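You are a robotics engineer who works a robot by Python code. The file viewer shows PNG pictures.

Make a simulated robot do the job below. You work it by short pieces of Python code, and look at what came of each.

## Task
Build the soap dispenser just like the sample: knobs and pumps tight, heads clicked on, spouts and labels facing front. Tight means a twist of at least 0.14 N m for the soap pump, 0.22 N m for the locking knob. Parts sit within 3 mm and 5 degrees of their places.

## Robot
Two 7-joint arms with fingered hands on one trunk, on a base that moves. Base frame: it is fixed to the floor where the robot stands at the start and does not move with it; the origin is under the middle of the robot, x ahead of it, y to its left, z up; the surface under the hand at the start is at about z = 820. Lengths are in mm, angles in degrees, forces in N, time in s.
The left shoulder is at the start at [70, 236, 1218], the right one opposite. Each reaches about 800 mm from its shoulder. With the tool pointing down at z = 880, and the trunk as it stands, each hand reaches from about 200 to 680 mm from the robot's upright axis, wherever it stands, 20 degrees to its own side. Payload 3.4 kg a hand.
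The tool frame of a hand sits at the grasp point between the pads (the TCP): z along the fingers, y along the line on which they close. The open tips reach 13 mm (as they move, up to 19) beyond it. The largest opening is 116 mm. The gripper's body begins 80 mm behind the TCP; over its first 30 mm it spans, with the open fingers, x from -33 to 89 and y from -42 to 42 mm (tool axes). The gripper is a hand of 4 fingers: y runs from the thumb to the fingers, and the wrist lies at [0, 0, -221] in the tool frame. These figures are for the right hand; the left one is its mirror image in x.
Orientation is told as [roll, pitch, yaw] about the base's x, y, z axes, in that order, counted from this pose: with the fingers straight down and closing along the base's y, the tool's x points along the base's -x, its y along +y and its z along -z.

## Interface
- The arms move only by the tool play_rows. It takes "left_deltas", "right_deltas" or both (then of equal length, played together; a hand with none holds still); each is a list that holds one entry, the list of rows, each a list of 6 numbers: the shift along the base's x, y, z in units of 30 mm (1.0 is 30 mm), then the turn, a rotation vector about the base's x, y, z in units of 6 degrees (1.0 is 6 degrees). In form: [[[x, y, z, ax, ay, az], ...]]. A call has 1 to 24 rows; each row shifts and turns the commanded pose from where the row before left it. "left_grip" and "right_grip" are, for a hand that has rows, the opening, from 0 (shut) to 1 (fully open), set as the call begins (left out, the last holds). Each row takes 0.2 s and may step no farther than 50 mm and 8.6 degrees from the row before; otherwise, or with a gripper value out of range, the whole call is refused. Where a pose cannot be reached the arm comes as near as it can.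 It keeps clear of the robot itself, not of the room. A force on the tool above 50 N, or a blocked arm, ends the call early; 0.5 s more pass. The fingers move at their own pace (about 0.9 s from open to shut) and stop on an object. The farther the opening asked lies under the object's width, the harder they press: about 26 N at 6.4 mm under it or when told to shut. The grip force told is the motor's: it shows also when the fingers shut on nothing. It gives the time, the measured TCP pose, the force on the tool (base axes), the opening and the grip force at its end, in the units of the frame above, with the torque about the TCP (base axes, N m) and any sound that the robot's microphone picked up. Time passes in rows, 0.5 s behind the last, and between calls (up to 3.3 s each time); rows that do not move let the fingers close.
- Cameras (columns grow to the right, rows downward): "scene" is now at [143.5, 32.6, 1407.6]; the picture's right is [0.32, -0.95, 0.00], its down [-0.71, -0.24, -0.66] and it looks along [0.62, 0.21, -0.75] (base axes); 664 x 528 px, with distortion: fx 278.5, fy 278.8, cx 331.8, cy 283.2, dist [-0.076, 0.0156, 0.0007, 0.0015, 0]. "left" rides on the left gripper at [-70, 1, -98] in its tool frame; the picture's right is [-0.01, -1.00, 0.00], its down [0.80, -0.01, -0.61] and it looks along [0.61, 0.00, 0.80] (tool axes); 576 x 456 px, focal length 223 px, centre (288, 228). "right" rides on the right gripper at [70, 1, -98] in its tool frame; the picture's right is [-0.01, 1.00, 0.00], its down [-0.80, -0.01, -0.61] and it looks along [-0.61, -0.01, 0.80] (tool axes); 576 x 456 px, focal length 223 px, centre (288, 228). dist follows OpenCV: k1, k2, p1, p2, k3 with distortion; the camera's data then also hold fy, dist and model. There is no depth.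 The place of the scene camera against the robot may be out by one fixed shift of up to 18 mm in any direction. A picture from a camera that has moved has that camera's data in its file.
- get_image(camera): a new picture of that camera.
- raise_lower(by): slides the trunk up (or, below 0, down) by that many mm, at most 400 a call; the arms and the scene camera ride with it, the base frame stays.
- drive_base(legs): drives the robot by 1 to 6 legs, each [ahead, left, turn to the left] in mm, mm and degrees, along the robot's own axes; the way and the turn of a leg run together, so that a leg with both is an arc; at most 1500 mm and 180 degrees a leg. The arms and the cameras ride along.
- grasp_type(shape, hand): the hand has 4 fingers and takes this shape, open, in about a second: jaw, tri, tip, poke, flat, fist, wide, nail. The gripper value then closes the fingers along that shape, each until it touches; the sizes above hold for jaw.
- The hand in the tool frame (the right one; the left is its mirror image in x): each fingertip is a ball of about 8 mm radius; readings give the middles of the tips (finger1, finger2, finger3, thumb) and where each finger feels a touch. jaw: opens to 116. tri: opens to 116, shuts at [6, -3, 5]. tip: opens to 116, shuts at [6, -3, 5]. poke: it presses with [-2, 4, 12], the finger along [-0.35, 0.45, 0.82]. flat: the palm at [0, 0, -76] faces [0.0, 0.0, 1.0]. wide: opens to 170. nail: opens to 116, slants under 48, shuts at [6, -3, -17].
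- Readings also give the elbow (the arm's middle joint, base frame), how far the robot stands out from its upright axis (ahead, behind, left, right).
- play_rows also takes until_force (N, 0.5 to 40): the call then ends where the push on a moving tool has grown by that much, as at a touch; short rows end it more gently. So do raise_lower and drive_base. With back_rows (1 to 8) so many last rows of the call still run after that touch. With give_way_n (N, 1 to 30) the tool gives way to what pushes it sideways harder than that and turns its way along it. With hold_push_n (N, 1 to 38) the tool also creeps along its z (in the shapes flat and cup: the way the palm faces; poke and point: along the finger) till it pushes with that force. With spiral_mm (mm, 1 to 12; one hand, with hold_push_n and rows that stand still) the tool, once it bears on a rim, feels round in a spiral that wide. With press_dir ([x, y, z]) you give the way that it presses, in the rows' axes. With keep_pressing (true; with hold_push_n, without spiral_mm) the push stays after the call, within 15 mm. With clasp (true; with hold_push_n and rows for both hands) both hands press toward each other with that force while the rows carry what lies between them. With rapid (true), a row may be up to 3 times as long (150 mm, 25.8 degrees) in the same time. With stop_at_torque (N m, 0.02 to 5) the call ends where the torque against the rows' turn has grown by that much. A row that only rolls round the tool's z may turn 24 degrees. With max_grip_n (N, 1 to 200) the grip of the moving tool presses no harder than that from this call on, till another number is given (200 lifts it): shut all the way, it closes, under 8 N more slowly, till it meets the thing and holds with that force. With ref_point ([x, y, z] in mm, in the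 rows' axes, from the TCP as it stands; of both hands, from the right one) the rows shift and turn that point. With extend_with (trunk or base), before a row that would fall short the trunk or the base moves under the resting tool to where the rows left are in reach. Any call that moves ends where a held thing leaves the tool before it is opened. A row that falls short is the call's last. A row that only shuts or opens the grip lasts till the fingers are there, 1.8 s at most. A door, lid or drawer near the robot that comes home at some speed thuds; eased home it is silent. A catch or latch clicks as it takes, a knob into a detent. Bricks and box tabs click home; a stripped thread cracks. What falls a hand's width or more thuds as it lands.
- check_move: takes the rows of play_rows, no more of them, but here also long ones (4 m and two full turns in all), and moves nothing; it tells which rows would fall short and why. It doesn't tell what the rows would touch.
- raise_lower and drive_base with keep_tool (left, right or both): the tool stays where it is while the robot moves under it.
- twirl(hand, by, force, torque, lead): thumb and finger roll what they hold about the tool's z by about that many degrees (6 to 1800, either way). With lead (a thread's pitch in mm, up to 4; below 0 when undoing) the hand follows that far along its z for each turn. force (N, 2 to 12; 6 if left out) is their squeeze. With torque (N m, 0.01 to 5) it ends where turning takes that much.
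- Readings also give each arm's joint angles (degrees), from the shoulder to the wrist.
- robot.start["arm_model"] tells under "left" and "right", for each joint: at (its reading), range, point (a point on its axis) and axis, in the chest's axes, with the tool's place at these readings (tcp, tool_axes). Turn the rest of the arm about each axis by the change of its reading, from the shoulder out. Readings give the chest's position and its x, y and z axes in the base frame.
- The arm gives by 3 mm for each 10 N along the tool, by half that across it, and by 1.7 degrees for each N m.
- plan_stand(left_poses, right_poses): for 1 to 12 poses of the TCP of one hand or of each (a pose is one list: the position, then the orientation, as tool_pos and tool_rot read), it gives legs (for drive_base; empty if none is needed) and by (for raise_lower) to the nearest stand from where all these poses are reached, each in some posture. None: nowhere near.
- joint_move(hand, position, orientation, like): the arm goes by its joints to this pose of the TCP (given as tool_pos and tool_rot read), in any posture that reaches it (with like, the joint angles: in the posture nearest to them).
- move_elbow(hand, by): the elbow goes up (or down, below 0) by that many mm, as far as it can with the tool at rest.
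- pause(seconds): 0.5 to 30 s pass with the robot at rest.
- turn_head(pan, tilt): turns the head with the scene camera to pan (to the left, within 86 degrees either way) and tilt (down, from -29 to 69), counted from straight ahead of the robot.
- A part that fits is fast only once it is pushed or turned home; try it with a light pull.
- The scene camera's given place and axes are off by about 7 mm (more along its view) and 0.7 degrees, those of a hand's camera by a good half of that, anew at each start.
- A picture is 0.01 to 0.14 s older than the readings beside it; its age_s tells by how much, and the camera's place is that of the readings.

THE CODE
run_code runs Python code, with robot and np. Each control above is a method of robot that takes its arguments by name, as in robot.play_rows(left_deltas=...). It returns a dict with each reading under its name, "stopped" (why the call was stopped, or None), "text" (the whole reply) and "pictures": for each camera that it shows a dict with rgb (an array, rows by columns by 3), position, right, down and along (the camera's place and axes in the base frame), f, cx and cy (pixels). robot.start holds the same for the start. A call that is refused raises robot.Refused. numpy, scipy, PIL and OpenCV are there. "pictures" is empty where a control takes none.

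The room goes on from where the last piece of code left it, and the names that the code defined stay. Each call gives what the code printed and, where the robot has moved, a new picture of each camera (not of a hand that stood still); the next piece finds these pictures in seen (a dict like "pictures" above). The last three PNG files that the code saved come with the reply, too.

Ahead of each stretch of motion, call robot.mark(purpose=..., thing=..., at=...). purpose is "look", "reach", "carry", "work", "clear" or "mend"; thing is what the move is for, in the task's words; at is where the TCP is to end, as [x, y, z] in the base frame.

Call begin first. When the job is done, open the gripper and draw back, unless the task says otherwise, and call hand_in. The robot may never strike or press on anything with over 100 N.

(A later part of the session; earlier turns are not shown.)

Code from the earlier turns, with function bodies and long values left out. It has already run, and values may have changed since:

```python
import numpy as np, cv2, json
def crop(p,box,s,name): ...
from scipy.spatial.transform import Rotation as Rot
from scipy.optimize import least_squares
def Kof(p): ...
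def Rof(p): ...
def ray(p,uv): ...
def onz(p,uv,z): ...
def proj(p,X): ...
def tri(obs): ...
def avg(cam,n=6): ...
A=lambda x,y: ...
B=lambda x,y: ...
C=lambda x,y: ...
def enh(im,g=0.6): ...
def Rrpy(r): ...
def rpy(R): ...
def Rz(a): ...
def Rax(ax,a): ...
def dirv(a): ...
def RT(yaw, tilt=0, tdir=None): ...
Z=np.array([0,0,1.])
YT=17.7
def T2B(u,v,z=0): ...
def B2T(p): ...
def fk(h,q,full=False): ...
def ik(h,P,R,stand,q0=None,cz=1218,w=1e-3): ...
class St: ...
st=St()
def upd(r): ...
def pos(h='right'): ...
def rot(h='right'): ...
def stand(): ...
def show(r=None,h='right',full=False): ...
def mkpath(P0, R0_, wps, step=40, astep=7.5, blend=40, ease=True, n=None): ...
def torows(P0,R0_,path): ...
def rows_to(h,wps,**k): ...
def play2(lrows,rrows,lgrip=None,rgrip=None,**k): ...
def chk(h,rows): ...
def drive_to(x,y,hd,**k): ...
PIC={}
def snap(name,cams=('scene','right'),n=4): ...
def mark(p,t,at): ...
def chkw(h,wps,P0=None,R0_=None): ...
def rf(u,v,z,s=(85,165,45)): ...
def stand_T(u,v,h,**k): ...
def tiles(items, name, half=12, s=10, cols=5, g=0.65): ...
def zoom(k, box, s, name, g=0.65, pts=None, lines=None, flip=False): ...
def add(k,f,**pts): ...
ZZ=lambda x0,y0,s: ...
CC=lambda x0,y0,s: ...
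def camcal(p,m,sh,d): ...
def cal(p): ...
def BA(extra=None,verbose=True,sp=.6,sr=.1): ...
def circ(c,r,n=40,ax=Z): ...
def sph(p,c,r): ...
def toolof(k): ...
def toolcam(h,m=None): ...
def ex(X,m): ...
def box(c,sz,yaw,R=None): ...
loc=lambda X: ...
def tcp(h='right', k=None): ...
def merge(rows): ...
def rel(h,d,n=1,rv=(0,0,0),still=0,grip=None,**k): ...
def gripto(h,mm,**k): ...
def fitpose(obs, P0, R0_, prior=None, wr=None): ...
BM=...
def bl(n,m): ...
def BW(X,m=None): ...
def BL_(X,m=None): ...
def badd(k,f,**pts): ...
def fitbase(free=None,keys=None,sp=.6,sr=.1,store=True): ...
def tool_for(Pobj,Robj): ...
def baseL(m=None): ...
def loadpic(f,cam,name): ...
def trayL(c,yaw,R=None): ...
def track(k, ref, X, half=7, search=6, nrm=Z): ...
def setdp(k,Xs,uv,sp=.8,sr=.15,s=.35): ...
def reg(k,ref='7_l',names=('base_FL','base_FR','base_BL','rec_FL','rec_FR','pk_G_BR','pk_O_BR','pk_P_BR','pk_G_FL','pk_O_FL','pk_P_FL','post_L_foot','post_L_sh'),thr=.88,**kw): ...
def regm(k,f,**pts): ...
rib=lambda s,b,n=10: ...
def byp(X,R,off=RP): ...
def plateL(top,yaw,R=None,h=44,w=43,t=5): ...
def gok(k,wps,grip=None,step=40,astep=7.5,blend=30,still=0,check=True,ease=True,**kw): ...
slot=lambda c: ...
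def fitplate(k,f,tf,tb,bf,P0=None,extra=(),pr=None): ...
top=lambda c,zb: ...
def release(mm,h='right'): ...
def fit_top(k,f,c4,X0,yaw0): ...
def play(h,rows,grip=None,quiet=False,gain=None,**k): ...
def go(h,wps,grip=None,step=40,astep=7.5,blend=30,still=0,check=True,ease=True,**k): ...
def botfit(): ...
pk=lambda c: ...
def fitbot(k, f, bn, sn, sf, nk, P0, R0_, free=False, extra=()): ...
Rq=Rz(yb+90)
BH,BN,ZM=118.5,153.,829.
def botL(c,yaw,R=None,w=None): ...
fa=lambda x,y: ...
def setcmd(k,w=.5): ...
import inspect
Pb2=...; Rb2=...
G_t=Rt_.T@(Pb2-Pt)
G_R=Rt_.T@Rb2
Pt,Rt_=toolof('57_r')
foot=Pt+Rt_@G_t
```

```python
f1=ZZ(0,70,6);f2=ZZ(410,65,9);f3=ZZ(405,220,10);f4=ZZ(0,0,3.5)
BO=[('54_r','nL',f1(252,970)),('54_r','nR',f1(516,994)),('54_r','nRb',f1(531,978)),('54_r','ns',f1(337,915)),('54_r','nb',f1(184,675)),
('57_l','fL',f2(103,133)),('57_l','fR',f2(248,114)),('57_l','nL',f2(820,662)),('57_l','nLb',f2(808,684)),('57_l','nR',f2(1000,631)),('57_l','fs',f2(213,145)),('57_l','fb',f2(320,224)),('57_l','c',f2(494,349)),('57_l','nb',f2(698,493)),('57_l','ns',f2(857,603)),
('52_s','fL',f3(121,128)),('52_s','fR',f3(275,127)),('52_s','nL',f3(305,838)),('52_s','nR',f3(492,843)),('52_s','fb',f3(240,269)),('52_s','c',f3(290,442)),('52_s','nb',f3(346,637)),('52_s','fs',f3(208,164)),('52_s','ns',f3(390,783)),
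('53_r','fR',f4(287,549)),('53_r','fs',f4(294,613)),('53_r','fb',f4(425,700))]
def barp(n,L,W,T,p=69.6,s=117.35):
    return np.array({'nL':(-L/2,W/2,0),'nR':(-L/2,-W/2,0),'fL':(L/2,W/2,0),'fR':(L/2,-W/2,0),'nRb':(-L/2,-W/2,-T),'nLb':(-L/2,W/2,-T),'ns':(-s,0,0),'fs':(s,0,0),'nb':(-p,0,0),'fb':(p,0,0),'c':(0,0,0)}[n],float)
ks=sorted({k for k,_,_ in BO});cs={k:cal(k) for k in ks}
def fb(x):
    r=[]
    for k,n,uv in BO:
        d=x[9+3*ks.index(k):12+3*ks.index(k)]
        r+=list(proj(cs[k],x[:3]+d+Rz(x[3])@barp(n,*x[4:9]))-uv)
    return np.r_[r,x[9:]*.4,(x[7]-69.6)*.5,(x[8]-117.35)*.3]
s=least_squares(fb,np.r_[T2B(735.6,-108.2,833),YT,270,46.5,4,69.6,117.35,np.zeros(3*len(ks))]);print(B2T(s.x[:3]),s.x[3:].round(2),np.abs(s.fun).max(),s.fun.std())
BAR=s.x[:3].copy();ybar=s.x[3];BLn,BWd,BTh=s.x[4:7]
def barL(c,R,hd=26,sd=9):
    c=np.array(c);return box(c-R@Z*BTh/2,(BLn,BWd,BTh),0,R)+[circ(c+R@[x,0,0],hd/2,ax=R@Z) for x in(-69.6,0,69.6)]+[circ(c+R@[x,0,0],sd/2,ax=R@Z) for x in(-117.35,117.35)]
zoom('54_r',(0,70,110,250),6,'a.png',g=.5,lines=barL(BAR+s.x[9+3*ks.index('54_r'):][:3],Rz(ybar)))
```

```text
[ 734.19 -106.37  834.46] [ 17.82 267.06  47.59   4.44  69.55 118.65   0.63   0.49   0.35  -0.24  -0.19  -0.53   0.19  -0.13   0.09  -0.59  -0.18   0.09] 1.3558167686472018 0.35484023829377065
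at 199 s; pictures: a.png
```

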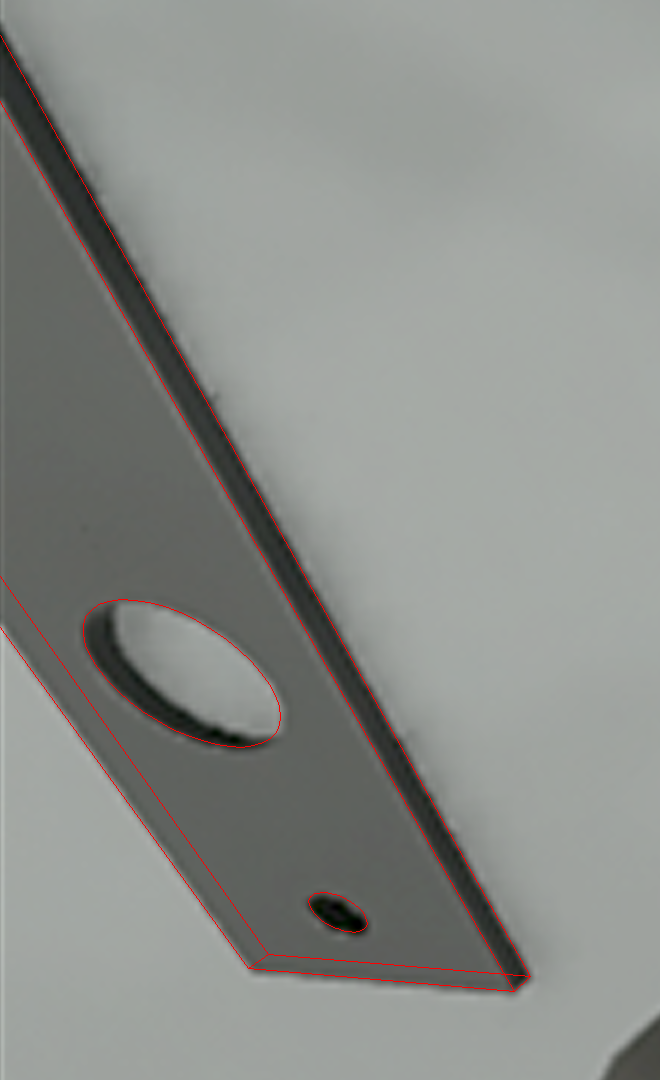

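```python
mark('clear','purple bottle',[517,522,1030])
release(62)
P=pos('right')
go('right',[([P[0],P[1],1025],rot('right'))],step=35)
snap('58',('scene','right','left'))
NK=lambda b:circ(BW([0,b,BN]),11.5)
zoom('58_r',(228,40,368,340),4,'a.png',lines=baseL()+[NK(b) for b in(69.6,0,-69.6)])
zoom('58_l',(130,45,330,165),5.5,'b.png',lines=baseL()+[NK(b) for b in(69.6,0,-69.6)])
```

```text
R t 199.9 stop: None pos=[516.6, 520.2, 938.7] rot=[-0.2, -0.3, 133.3] force=[-0.5, 0.8, 0.3] torque=[0.02, -0.01, -0.02] gap=62.2 force=0.1 joint angles=[76.0, 31.1, -77.3, 67.1, -103.1, 89.8, 49.1]
    | left_mean force: [-0.04, 0.05, 0.24]
    | right_mean force: [-0.15, 0.3, -0.95]
    | right joints allow a turn about the tool's z of: [120.0, -220.0]
    lag [-0.38 -0.57  1.05]
tips [[18.8, 38.8, 5.0], [-19.2, 38.9, 4.8], [-19.4, -39.4, 4.7], [18.9, -38.5, 4.0]]
R t 201.9 stop: None pos=[516.1, 521.2, 1024.6] rot=[-0.2, -0.3, 133.3] force=[-0.3, 0.5, 0.1] torque=[0.0, 0.0, -0.01] gap=62.3 force=0.0 joint angles=[84.0, 31.0, -74.3, 67.8, -99.7, 99.2, 49.7]
    | right joints allow a turn about the tool's z of: [120.0, -220.0]
    lag [-0.43  2.04 -0.12]
at 202 s; pictures: scene, right, a.png, b.png
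```

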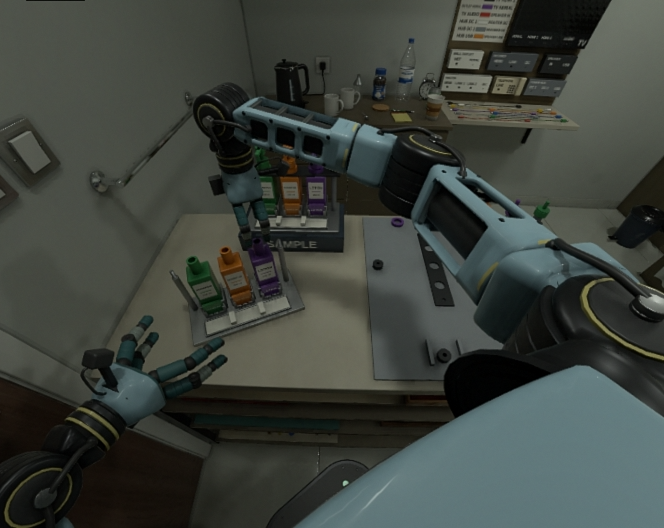

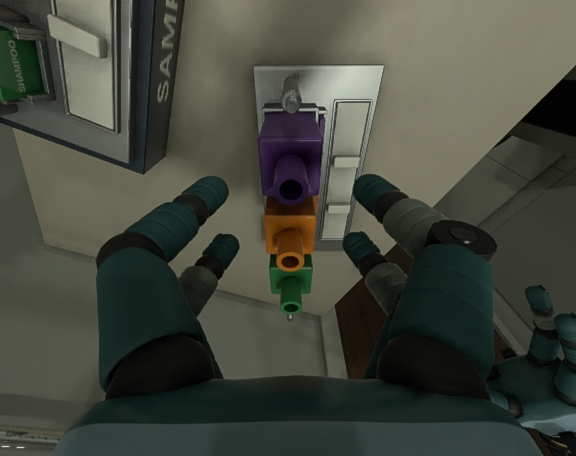

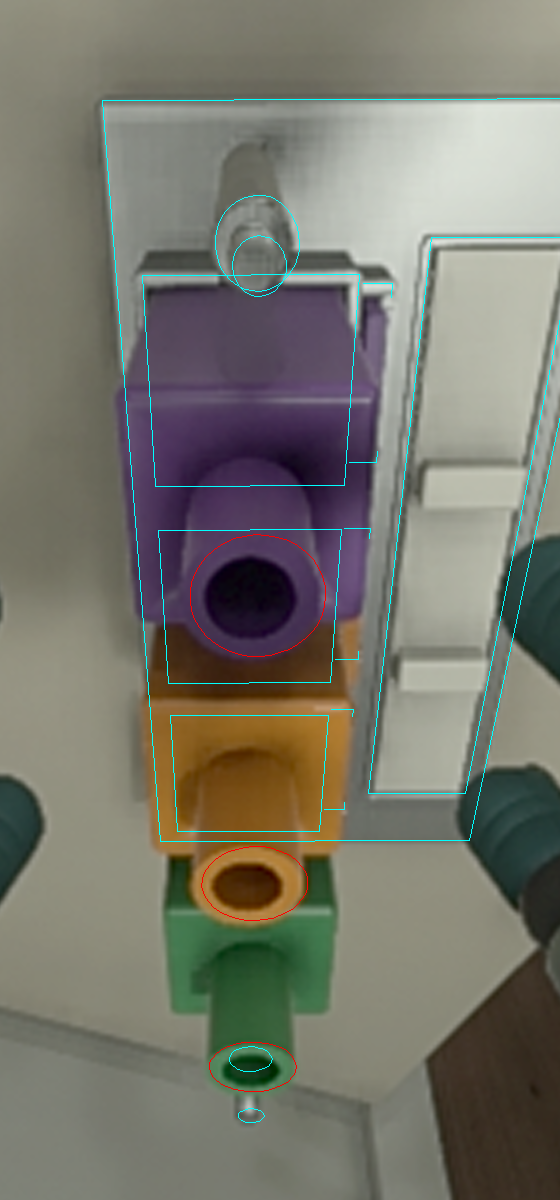

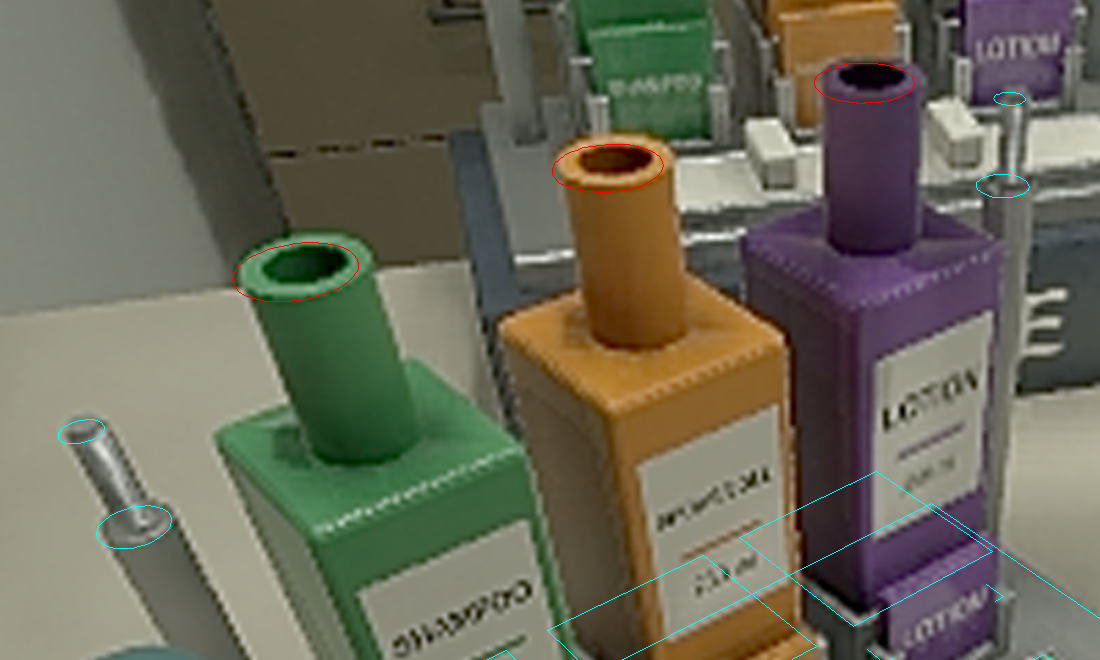

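```python
fr=ZZ(228,40,4);fl=ZZ(130,45,5.5)
regm('58_r',fr,post_R_top=(256,262),post_L_top=(248,1113),base_BR=(101,100),pk_P_BR=(139,275),pk_P_FR=(357,274),rec_BR=(427,239))
regm('58_l',fl,post_L_top=(80,429),post_R_top=(1014,98),post_L_sh=(138,523),post_R_sh=(1007,186))
NECK={}
for n,a,b in(('G',(250,1067),(304,265)),('O',(247,886),(616,161)),('P',(250,598),(873,77)),('L',(248,1113),(80,429)),('R',(256,262),(1014,98))):
    X,e=tri([(cal('58_r'),fr(*a)),(cal('58_l'),fl(*b))]);NECK[n]=BL_(X);print(n,NECK[n],e)
zoom('58_r',(258,160,328,330),7,'a.png',lines=[circ(BW(NECK[n]),11.5) for n in 'GOP'],g=.5)
```

```text
reg 58_r 6 pts [-0.59  0.2   1.06 -0.14 -0.01  0.1 ] rms 0.22
reg 58_l 4 pts [ 0.17  0.19 -0.39 -0.06 -0.01  0.13] rms 0.26
G [ -0.28  68.7  153.77] [array([ 0.2, -0.4]), array([-0.4, -0.3])]
O [  0.45  -0.76 154.09] [array([ 0.6, -0.9]), array([-0.7, -0.5])]
P [  0.13 -70.15 153.95] [array([ 0.9, -1. ]), array([-0.7, -0.3])]
L [  0.18 117.72 139.01] [array([-0.1,  0.2]), array([0.3, 0.2])]
R [  -0.03 -117.52  139.14] [array([-0.,  0.]), array([-0.,  0.])]
at 202 s; pictures: a.png
```

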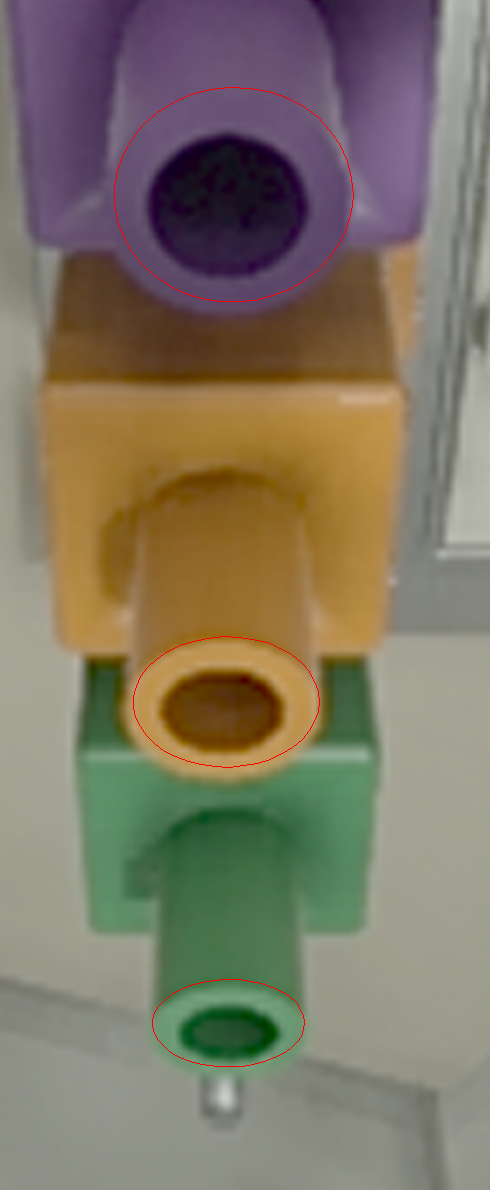

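```python
mark('reach','black bar',[BAR[0],BAR[1],842])
Rbar=RT(ybar+180)
go('right',[(T2B(690,130,1025),RT(165)),([BAR[0],BAR[1],930],Rbar),([BAR[0],BAR[1],862],Rbar)],grip=58/116,blend=45,still=1)
snap('59',('scene','right','left'))
zoom('59_r',(188,0,388,360),3.2,'a.png',lines=barL(BAR,Rz(ybar)),g=.5)
zoom('59_l',(410,45,530,150),9,'b.png',g=.5)
```

```text
R t 205.8 stop: None pos=[732.9, 118.4, 861.3] rot=[-0.1, -0.1, -162.5] force=[-0.1, -0.4, -0.1] torque=[0.0, -0.03, 0.02] gap=58.0 force=0.1 joint angles=[56.3, 90.7, -81.8, 78.8, -84.1, 64.9, -63.1]
    | right joints allow a turn about the tool's z of: [230.0, -110.0]
    lag [ 0.66 -3.81 -1.18]
at 206 s; pictures: scene, right, a.png, b.png
```

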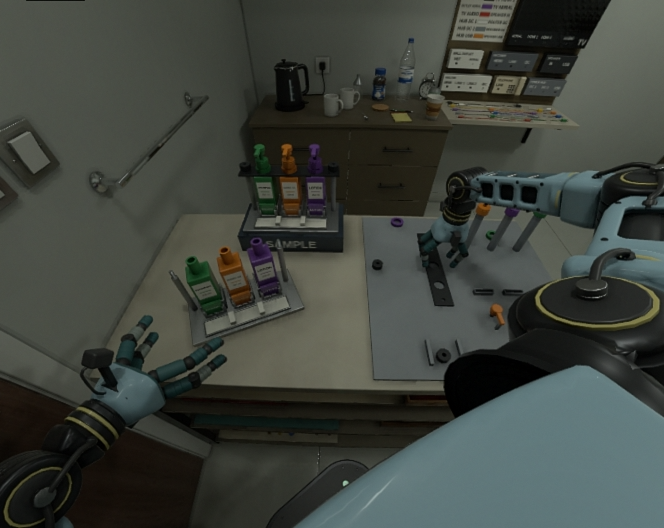

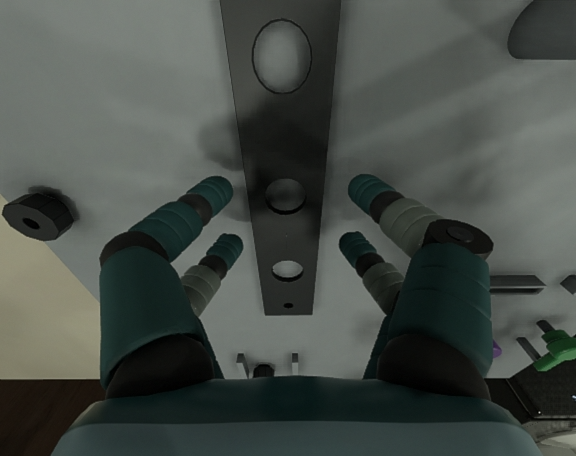

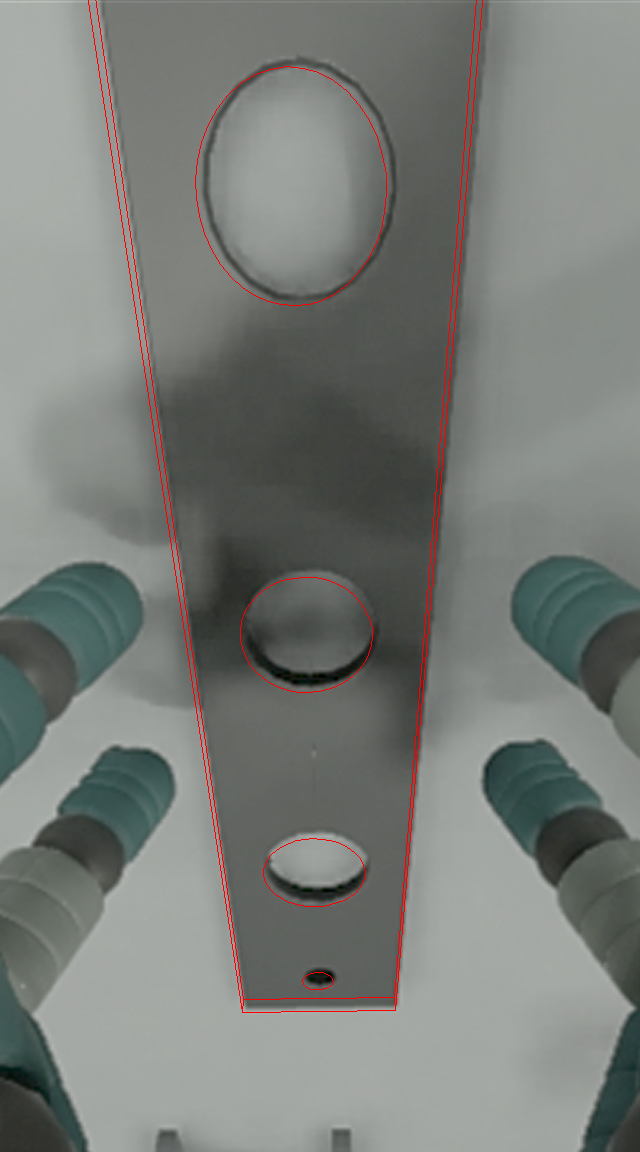

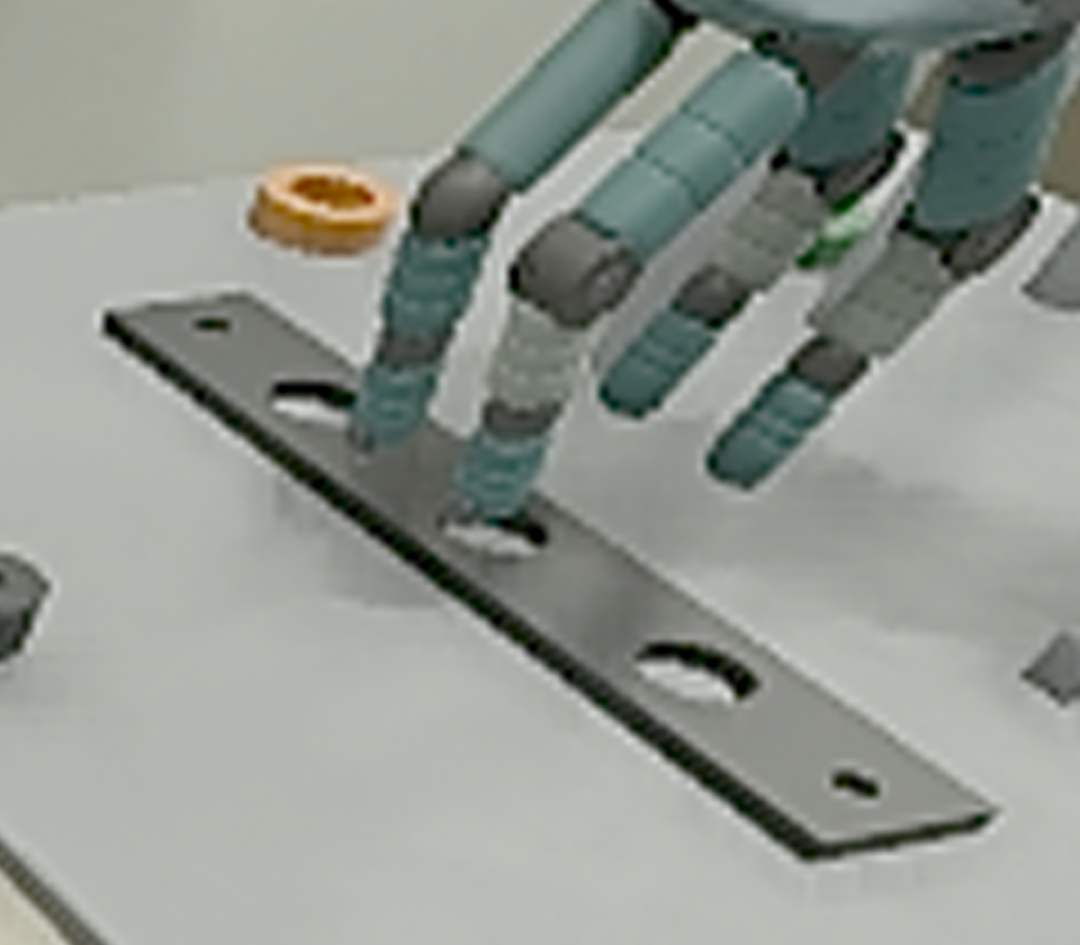

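```python
def ext(c,X,r,ax):
    u=proj(c,circ(X,r,ax=ax)) if False else None
    ax=np.array(ax,float);e1=np.cross(ax,[1,0,0.]);e1/=np.linalg.norm(e1);e2=np.cross(ax,e1);t=np.linspace(0,2*np.pi,181)[:,None]
    u=proj(c,np.array(X)+r*(np.cos(t)*e1+np.sin(t)*e2));return np.array([u[:,0].min(),u[:,0].max(),u[:,1].min(),u[:,1].max()])
def E(f,l,r,t,b):
    n=lambda v:np.nan if v is None else v
    a=f(n(l),n(t));c_=f(n(r),n(b));return np.array([a[0],c_[0],a[1],c_[1]])
def fitgen(P0,R0_,pts=(),cir=(),prior=(.1,.1,.1,.1,.1,.1),rad=None):
    # pts: (k,local,uv); cir: (k,local centre,radius or None,extents); axis = local z
    cs={o[0]:cal(o[0]) for o in list(pts)+list(cir)}
    def un(x): return P0+x[:3],R0_@Rot.from_rotvec(np.radians(x[3:6])).as_matrix()
    def f(x):
        P,R=un(x);r=[proj(cs[k],P+R@np.array(X,float))-uv for k,X,uv in pts]
        r+=[np.nan_to_num(ext(cs[k],P+R@np.array(X,float),rr if rr else x[6],R@Z)-e) for k,X,rr,e in cir]
        return np.r_[np.concatenate(r),x[:6]*np.array(prior),(x[6]-(rad or 0))*1e-2]
    s=least_squares(f,np.r_[np.zeros(6),rad or 0],diff_step=None,x_scale=1.);print('res',s.fun[:-7].round(1),'rad',s.x[6].round(2));return un(s.x)
f=ZZ(188,0,3.2)
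Pq,Rq_=fitgen(BAR,Rz(ybar),pts=[('59_r',(-118,0,0),f(319,976)),('59_r',(-BLn/2,BWd/2,0),f(245,1007)),('59_r',(-BLn/2,-BWd/2,0),f(396,1005))],
 cir=[('59_r',(69.6,0,0),None,E(f,203,398,57,303)),('59_r',(0,0,0),None,E(f,244,378,569,686)),('59_r',(-69.6,0,0),None,E(f,265,369,831,901))],prior=(.05,.05,.05,3,3,0),rad=13)
print(Pq,Pq-BAR,Rot.from_matrix(Rq_).as_euler('xyz',degrees=True));print(toolof('59_r')[0],st.cmd[0],pos('right'))
zoom('59_r',(188,0,388,360),3.2,'a.png',lines=barL(Pq,Rq_),g=.5)
```

```text
res [ 0.2  0.2 -0.3 -0.3  0.2 -0.1  0.  -0.1  0.2 -0.3 -0.2  0.3 -0.2  0.4 -0.  -0.   0.1  0.1] rad 13.38
[732.65 121.17 832.86] [ 0.87 -0.71 -1.6 ] [ 0.01 -0.01 17.59]
[731.97 117.75 860.34] [731.88 121.32 861.82] [732.9 118.4 861.3]
at 206 s; pictures: a.png
```

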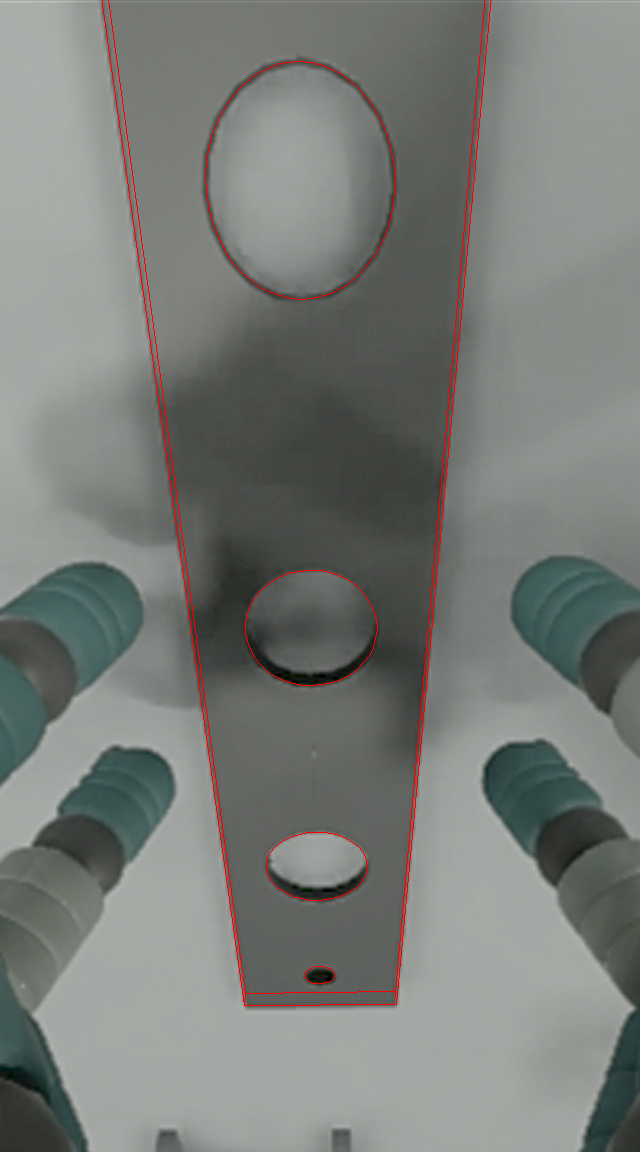

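```python
setcmd('59_r',.6)
Rbar=RT(197.6)
go('right',[([Pq[0],Pq[1],851],Rbar),([Pq[0],Pq[1],836],Rbar)],step=3,blend=2,ease=False,until_force=3)
print(st.last.get('right_touch'))
snap('60',('right','left'))
print(toolof('60_r')[0])
zoom('60_r',(208,140,378,300),6,'a.png',g=.5)
zoom('60_l',(430,70,510,140),12,'b.png',g=.5)
```

```text
R t 208.3 stop: stopped in row 9 (right hand): the force on the tool changed by as much as was asked; the commanded pose now lies on the row's line, as far along as the tool got pos=[732.5, 124.4, 841.0] rot=[0.0, -0.1, -162.5] force=[-0.2, 0.2, 1.0] torque=[-0.03, 0.01, 0.0] gap=57.8 force=0.0 joint angles=[54.7, 87.8, -82.5, 76.2, -84.1, 62.6, -63.0]
    | right_touch: [[19.9, 41.1, 12.6], [-17.7, 41.5, 13.7], -, -]
    | right joints allow a turn about the tool's z of: [230.0, -100.0]
    | stopped in row 9 (right hand): the force on the tool changed by as much as was asked; the commanded pose now lies on the row's line, as far along as the tool got
[[19.9, 41.1, 12.6], [-17.7, 41.5, 13.7], None, None]
[730.92 124.04 841.38]
at 208 s; pictures: scene, right, a.png, b.png
```

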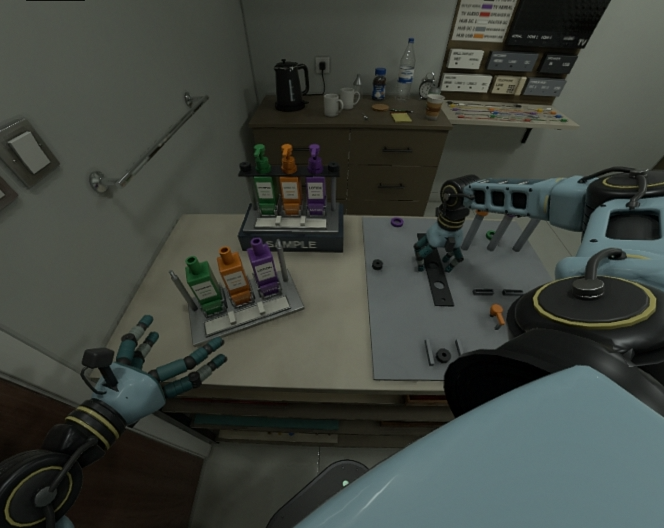

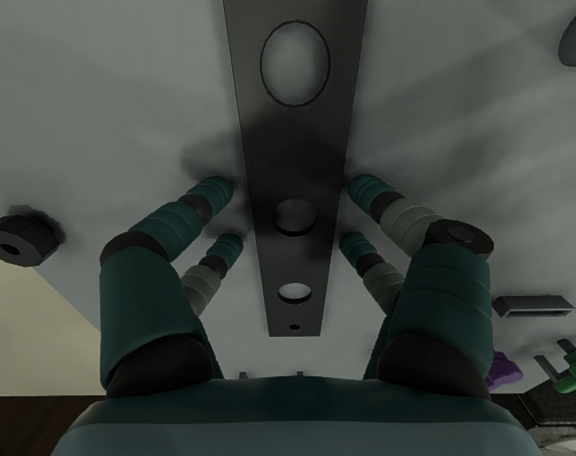

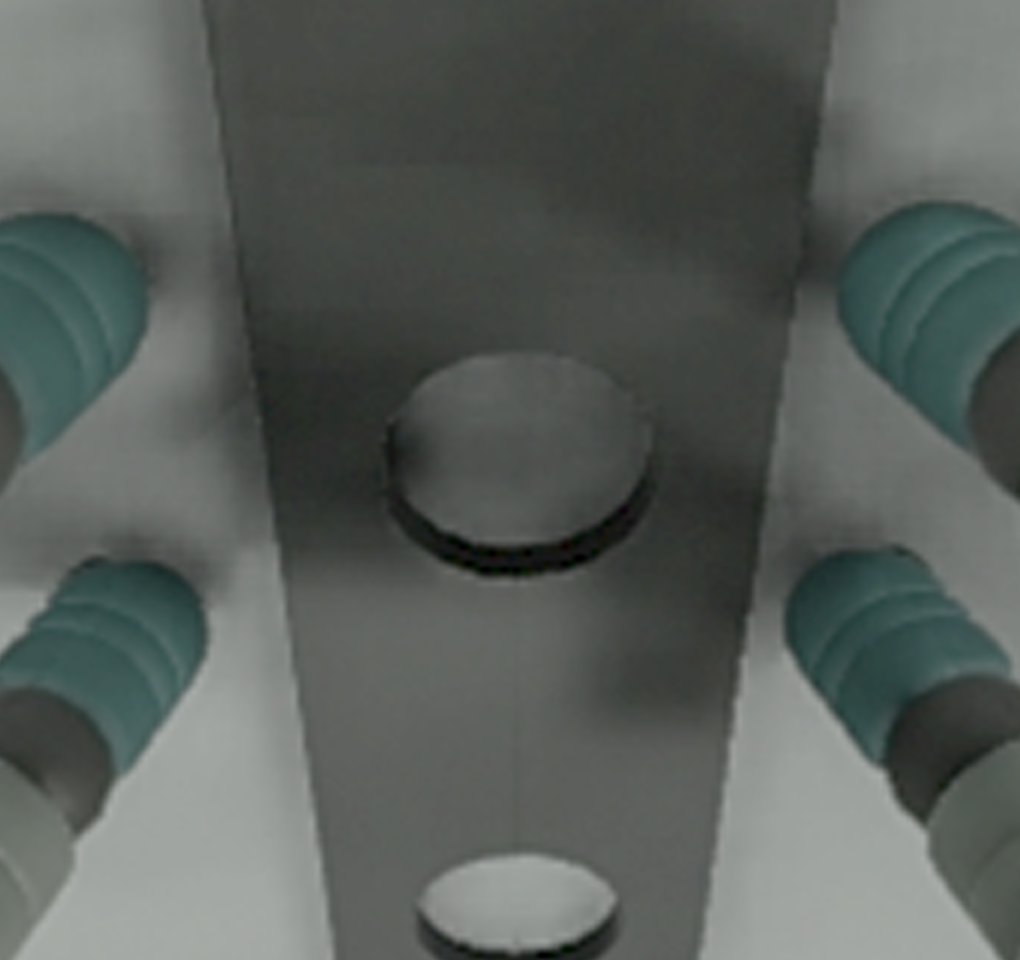

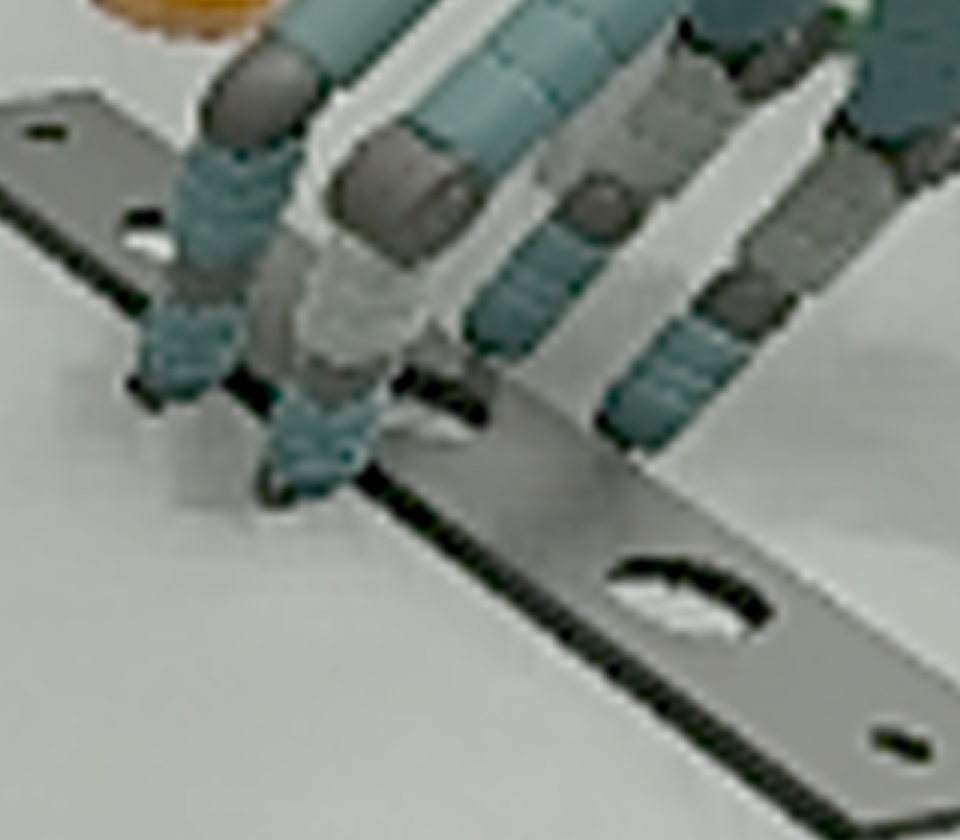

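```python
d=-2.5*dirv(107.6)
r=rel('right',d,1,still=1,grip=20/116,max_grip_n=10,hold_push_n=3)
print(st.last.get('right_touch'),st.last['right_fingertips'])
snap('61',('right','left'))
zoom('61_r',(208,140,378,300),6,'a.png',g=.5)
```

```text
R t 209.3 stop: None pos=[732.5, 121.7, 842.5] rot=[-0.2, -0.1, -162.4] force=[-0.2, 0.3, 4.6] torque=[0.04, -0.02, 0.03] gap=39.8 force=5.2 joint angles=[54.6, 88.2, -82.5, 76.2, -83.6, 62.5, -63.6]
    | right_touch: [[18.7, 23.4, 9.5], [-18.3, 24.4, 9.3], [-19.1, -23.8, 9.2], [18.6, -24.3, 8.9]]
    | right joints allow a turn about the tool's z of: [230.0, -100.0]
[[18.7, 23.4, 9.5], [-18.3, 24.4, 9.3], [-19.1, -23.8, 9.2], [18.6, -24.3, 8.9]] [[19.0, 28.9, 5.9], [-19.4, 29.1, 4.8], [-18.5, -28.0, 4.8], [19.2, -27.9, 4.5]]
at 209 s; pictures: scene, right, a.png
```

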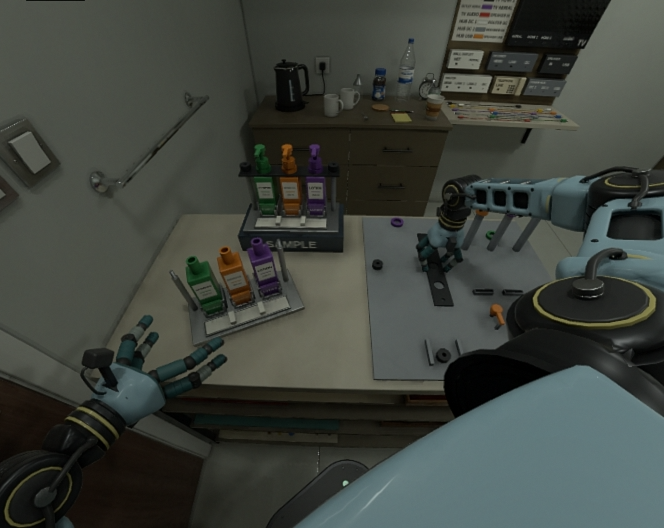

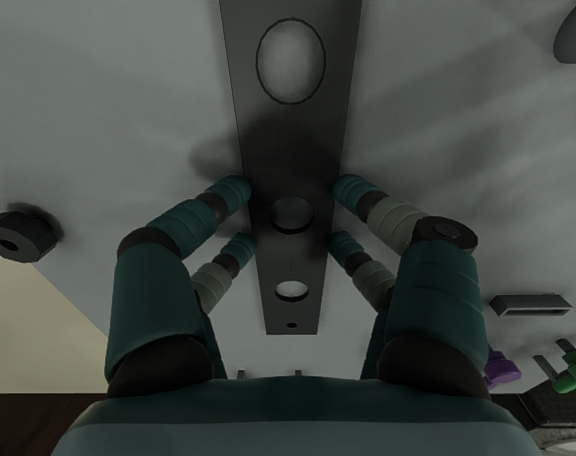

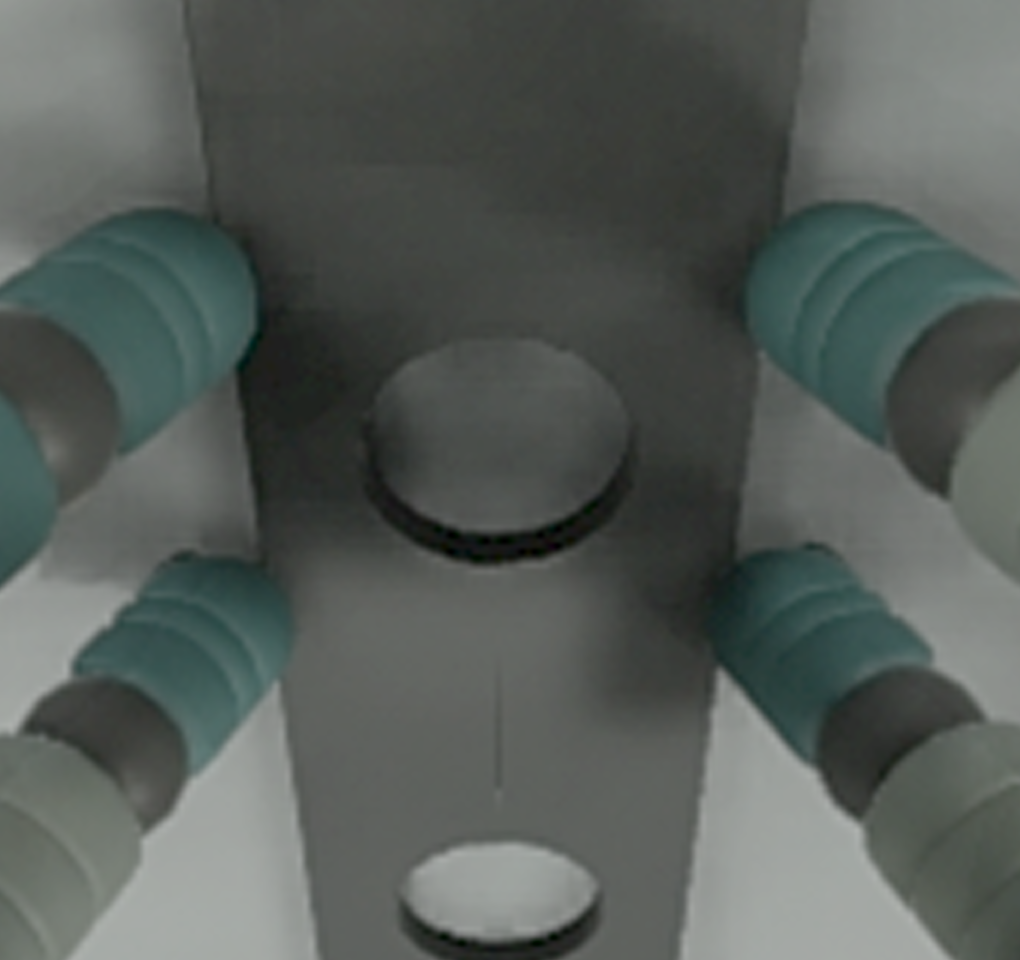

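```python
mark('mend','black bar',[732.5,121.5,850])
gripto('right',56)
P=pos('right');st.cmd=tcp()
go('right',[([P[0],P[1],858],Rbar)],step=15)
upd(robot.grasp_type(shape='nail',hand='right'));print(st.last['right_fingertips'],st.last['right_finger_gap'])
gripto('right',47.5);print(st.last['right_fingertips'],st.last['right_finger_gap'],st.last.get('right_touch'))
snap('62',('right','left'))
zoom('62_r',(138,120,438,330),3.6,'a.png',g=.5)
zoom('62_l',(430,50,530,140),10,'b.png',g=.5)
```

```text
R t 210.5 stop: None pos=[732.6, 120.7, 841.2] rot=[-0.1, -0.1, -162.4] force=[-0.2, 0.5, 1.2] torque=[-0.06, -0.04, -0.01] gap=58.1 force=0.1 joint angles=[54.5, 88.1, -82.6, 76.2, -83.8, 62.5, -63.4]
    | left_mean force: [-0.19, -0.11, -0.09]
    | right_mean force: [-0.64, 0.37, 2.15]
    | right_touch: [[19.9, 41.8, 13.1], [-17.4, 40.8, 13.7], -, -]
    | right joints allow a turn about the tool's z of: [230.0, -100.0]
    lag [-0.    0.04 -2.37]
R t 211.5 stop: None pos=[733.5, 121.2, 857.8] rot=[0.2, 0.0, -162.5] force=[-0.4, -0.7, -0.1] torque=[-0.01, -0.02, 0.01] gap=57.0 force=0.1 joint angles=[55.5, 89.8, -81.2, 78.4, -84.8, 64.9, -62.5]
    | right joints allow a turn about the tool's z of: [230.0, -110.0]
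    lag [-0.28  0.49 -0.04]
[[18.3, 64.7, 5.3], [-18.5, 65.0, 4.7], [-19.0, -64.5, 5.7], [19.1, -65.7, 5.1]] 115.6
R t 214.6 stop: None pos=[733.5, 121.3, 857.7] rot=[0.3, 0.0, -162.5] force=[0.5, -0.3, 0.6] torque=[-0.01, 0.01, -0.01] gap=47.8 force=0.1 joint angles=[55.5, 89.8, -81.2, 78.3, -84.9, 64.9, -62.4]
    | left_mean force: [0.08, -0.05, 0.15]
    | right_mean force: [-0.09, 0.01, 0.08]
    | right joints allow a turn about the tool's z of: [230.0, -110.0]
    lag [-0.16  0.4  -0.13]
[[18.8, 28.2, -13.4], [-19.0, 27.6, -14.5], [-18.8, -28.2, -14.8], [18.6, -27.8, -14.0]] 47.8 None
at 215 s; pictures: scene, right, a.png, b.png
```

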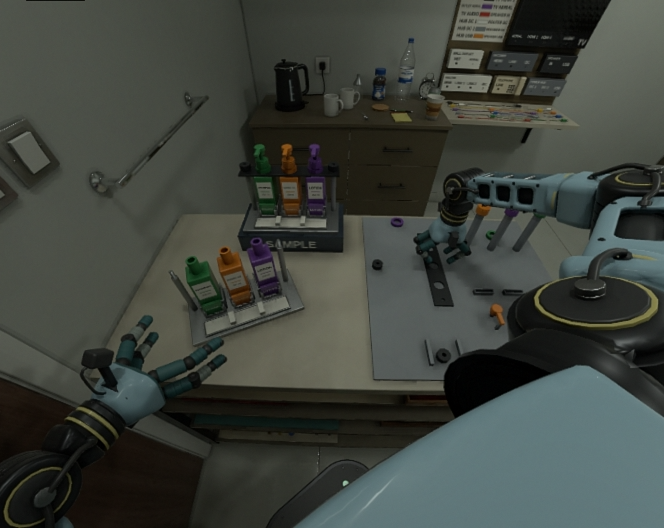

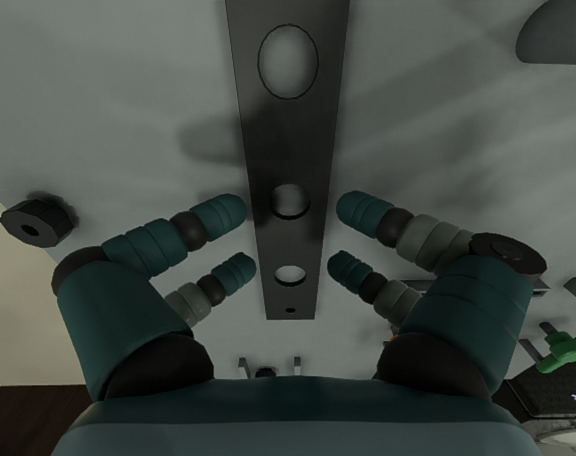

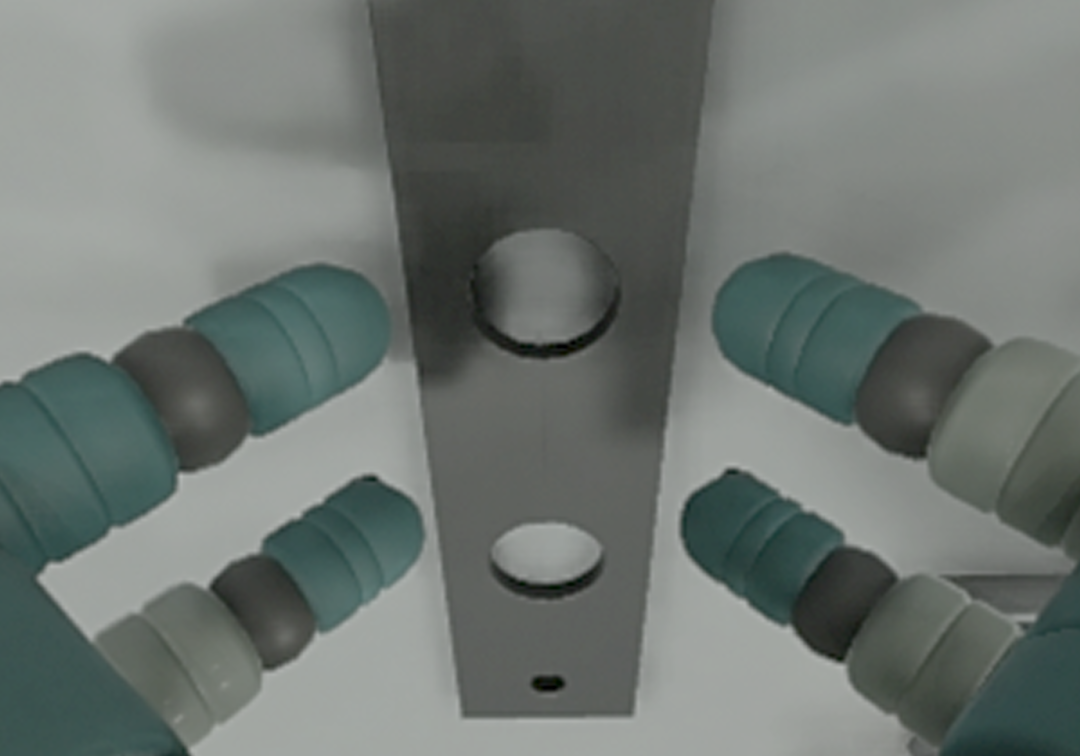

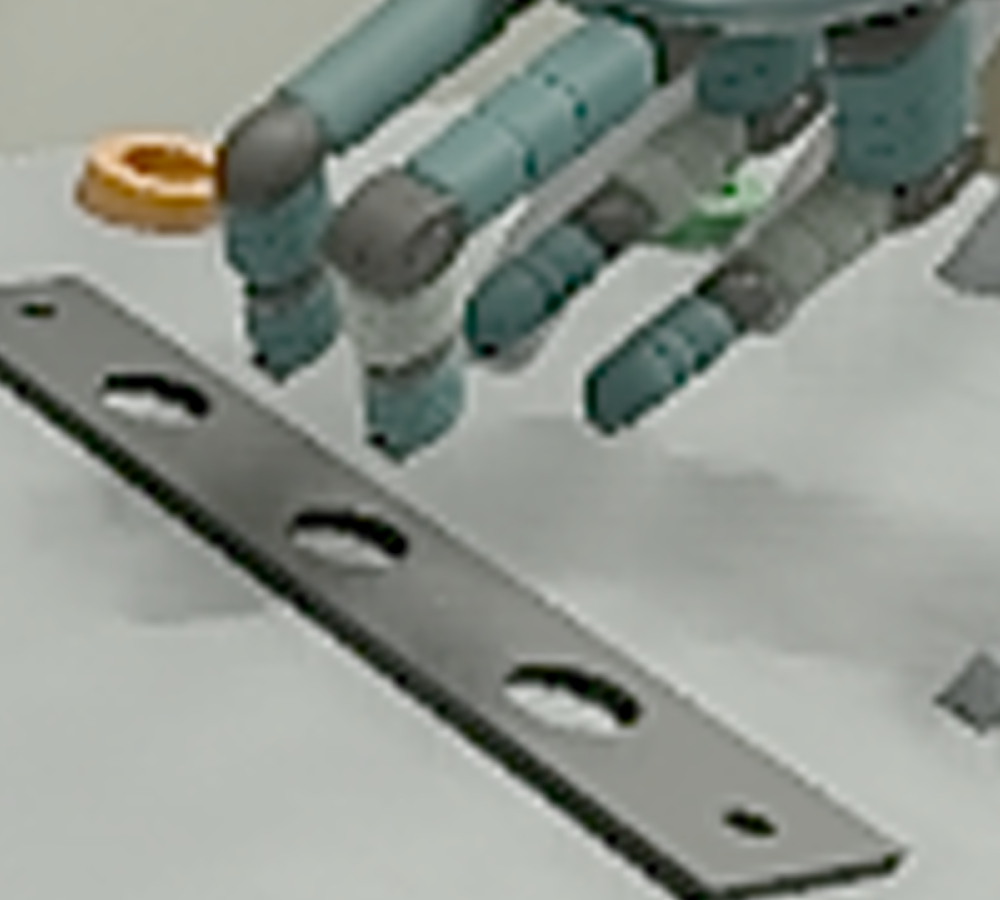

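```python
zoom('62_r',(208,0,368,330),3.5,'a.png',g=.5,lines=barL(Pq,Rq_,26.8))
def ellfit(k,X,r,ax,dark=True,w=2.5,arc=None):
    # refine: sample the strongest radial edge round a predicted circle; returns pixel points
    p=PIC[k];g=cv2.GaussianBlur(p['rgb'].astype(np.float32),(0,0),.6);c=cal(k)
    ax=np.array(ax,float);e1=np.cross(ax,[1,0,0.]);e1/=np.linalg.norm(e1);e2=np.cross(ax,e1);out=[]
    for t in np.linspace(0,2*np.pi,36,endpoint=False):
        d=np.cos(t)*e1+np.sin(t)*e2;rr=np.linspace(r-w,r+w,41);u=proj(c,np.array(X)+rr[:,None]*d).astype(np.float32)
        v=cv2.remap(g,u[None,:,0],u[None,:,1],cv2.INTER_CUBIC)[0];gr=np.linalg.norm(np.gradient(v,axis=0),axis=1);i=gr.argmax();out.append((t,rr[i],gr[i],u[i]))
    return out
print(toolof('62_r')[0],st.cmd[0])
```

```text
[731.18 121.25 858.01] [732.5  120.87 857.99]
at 215 s; pictures: a.png
```

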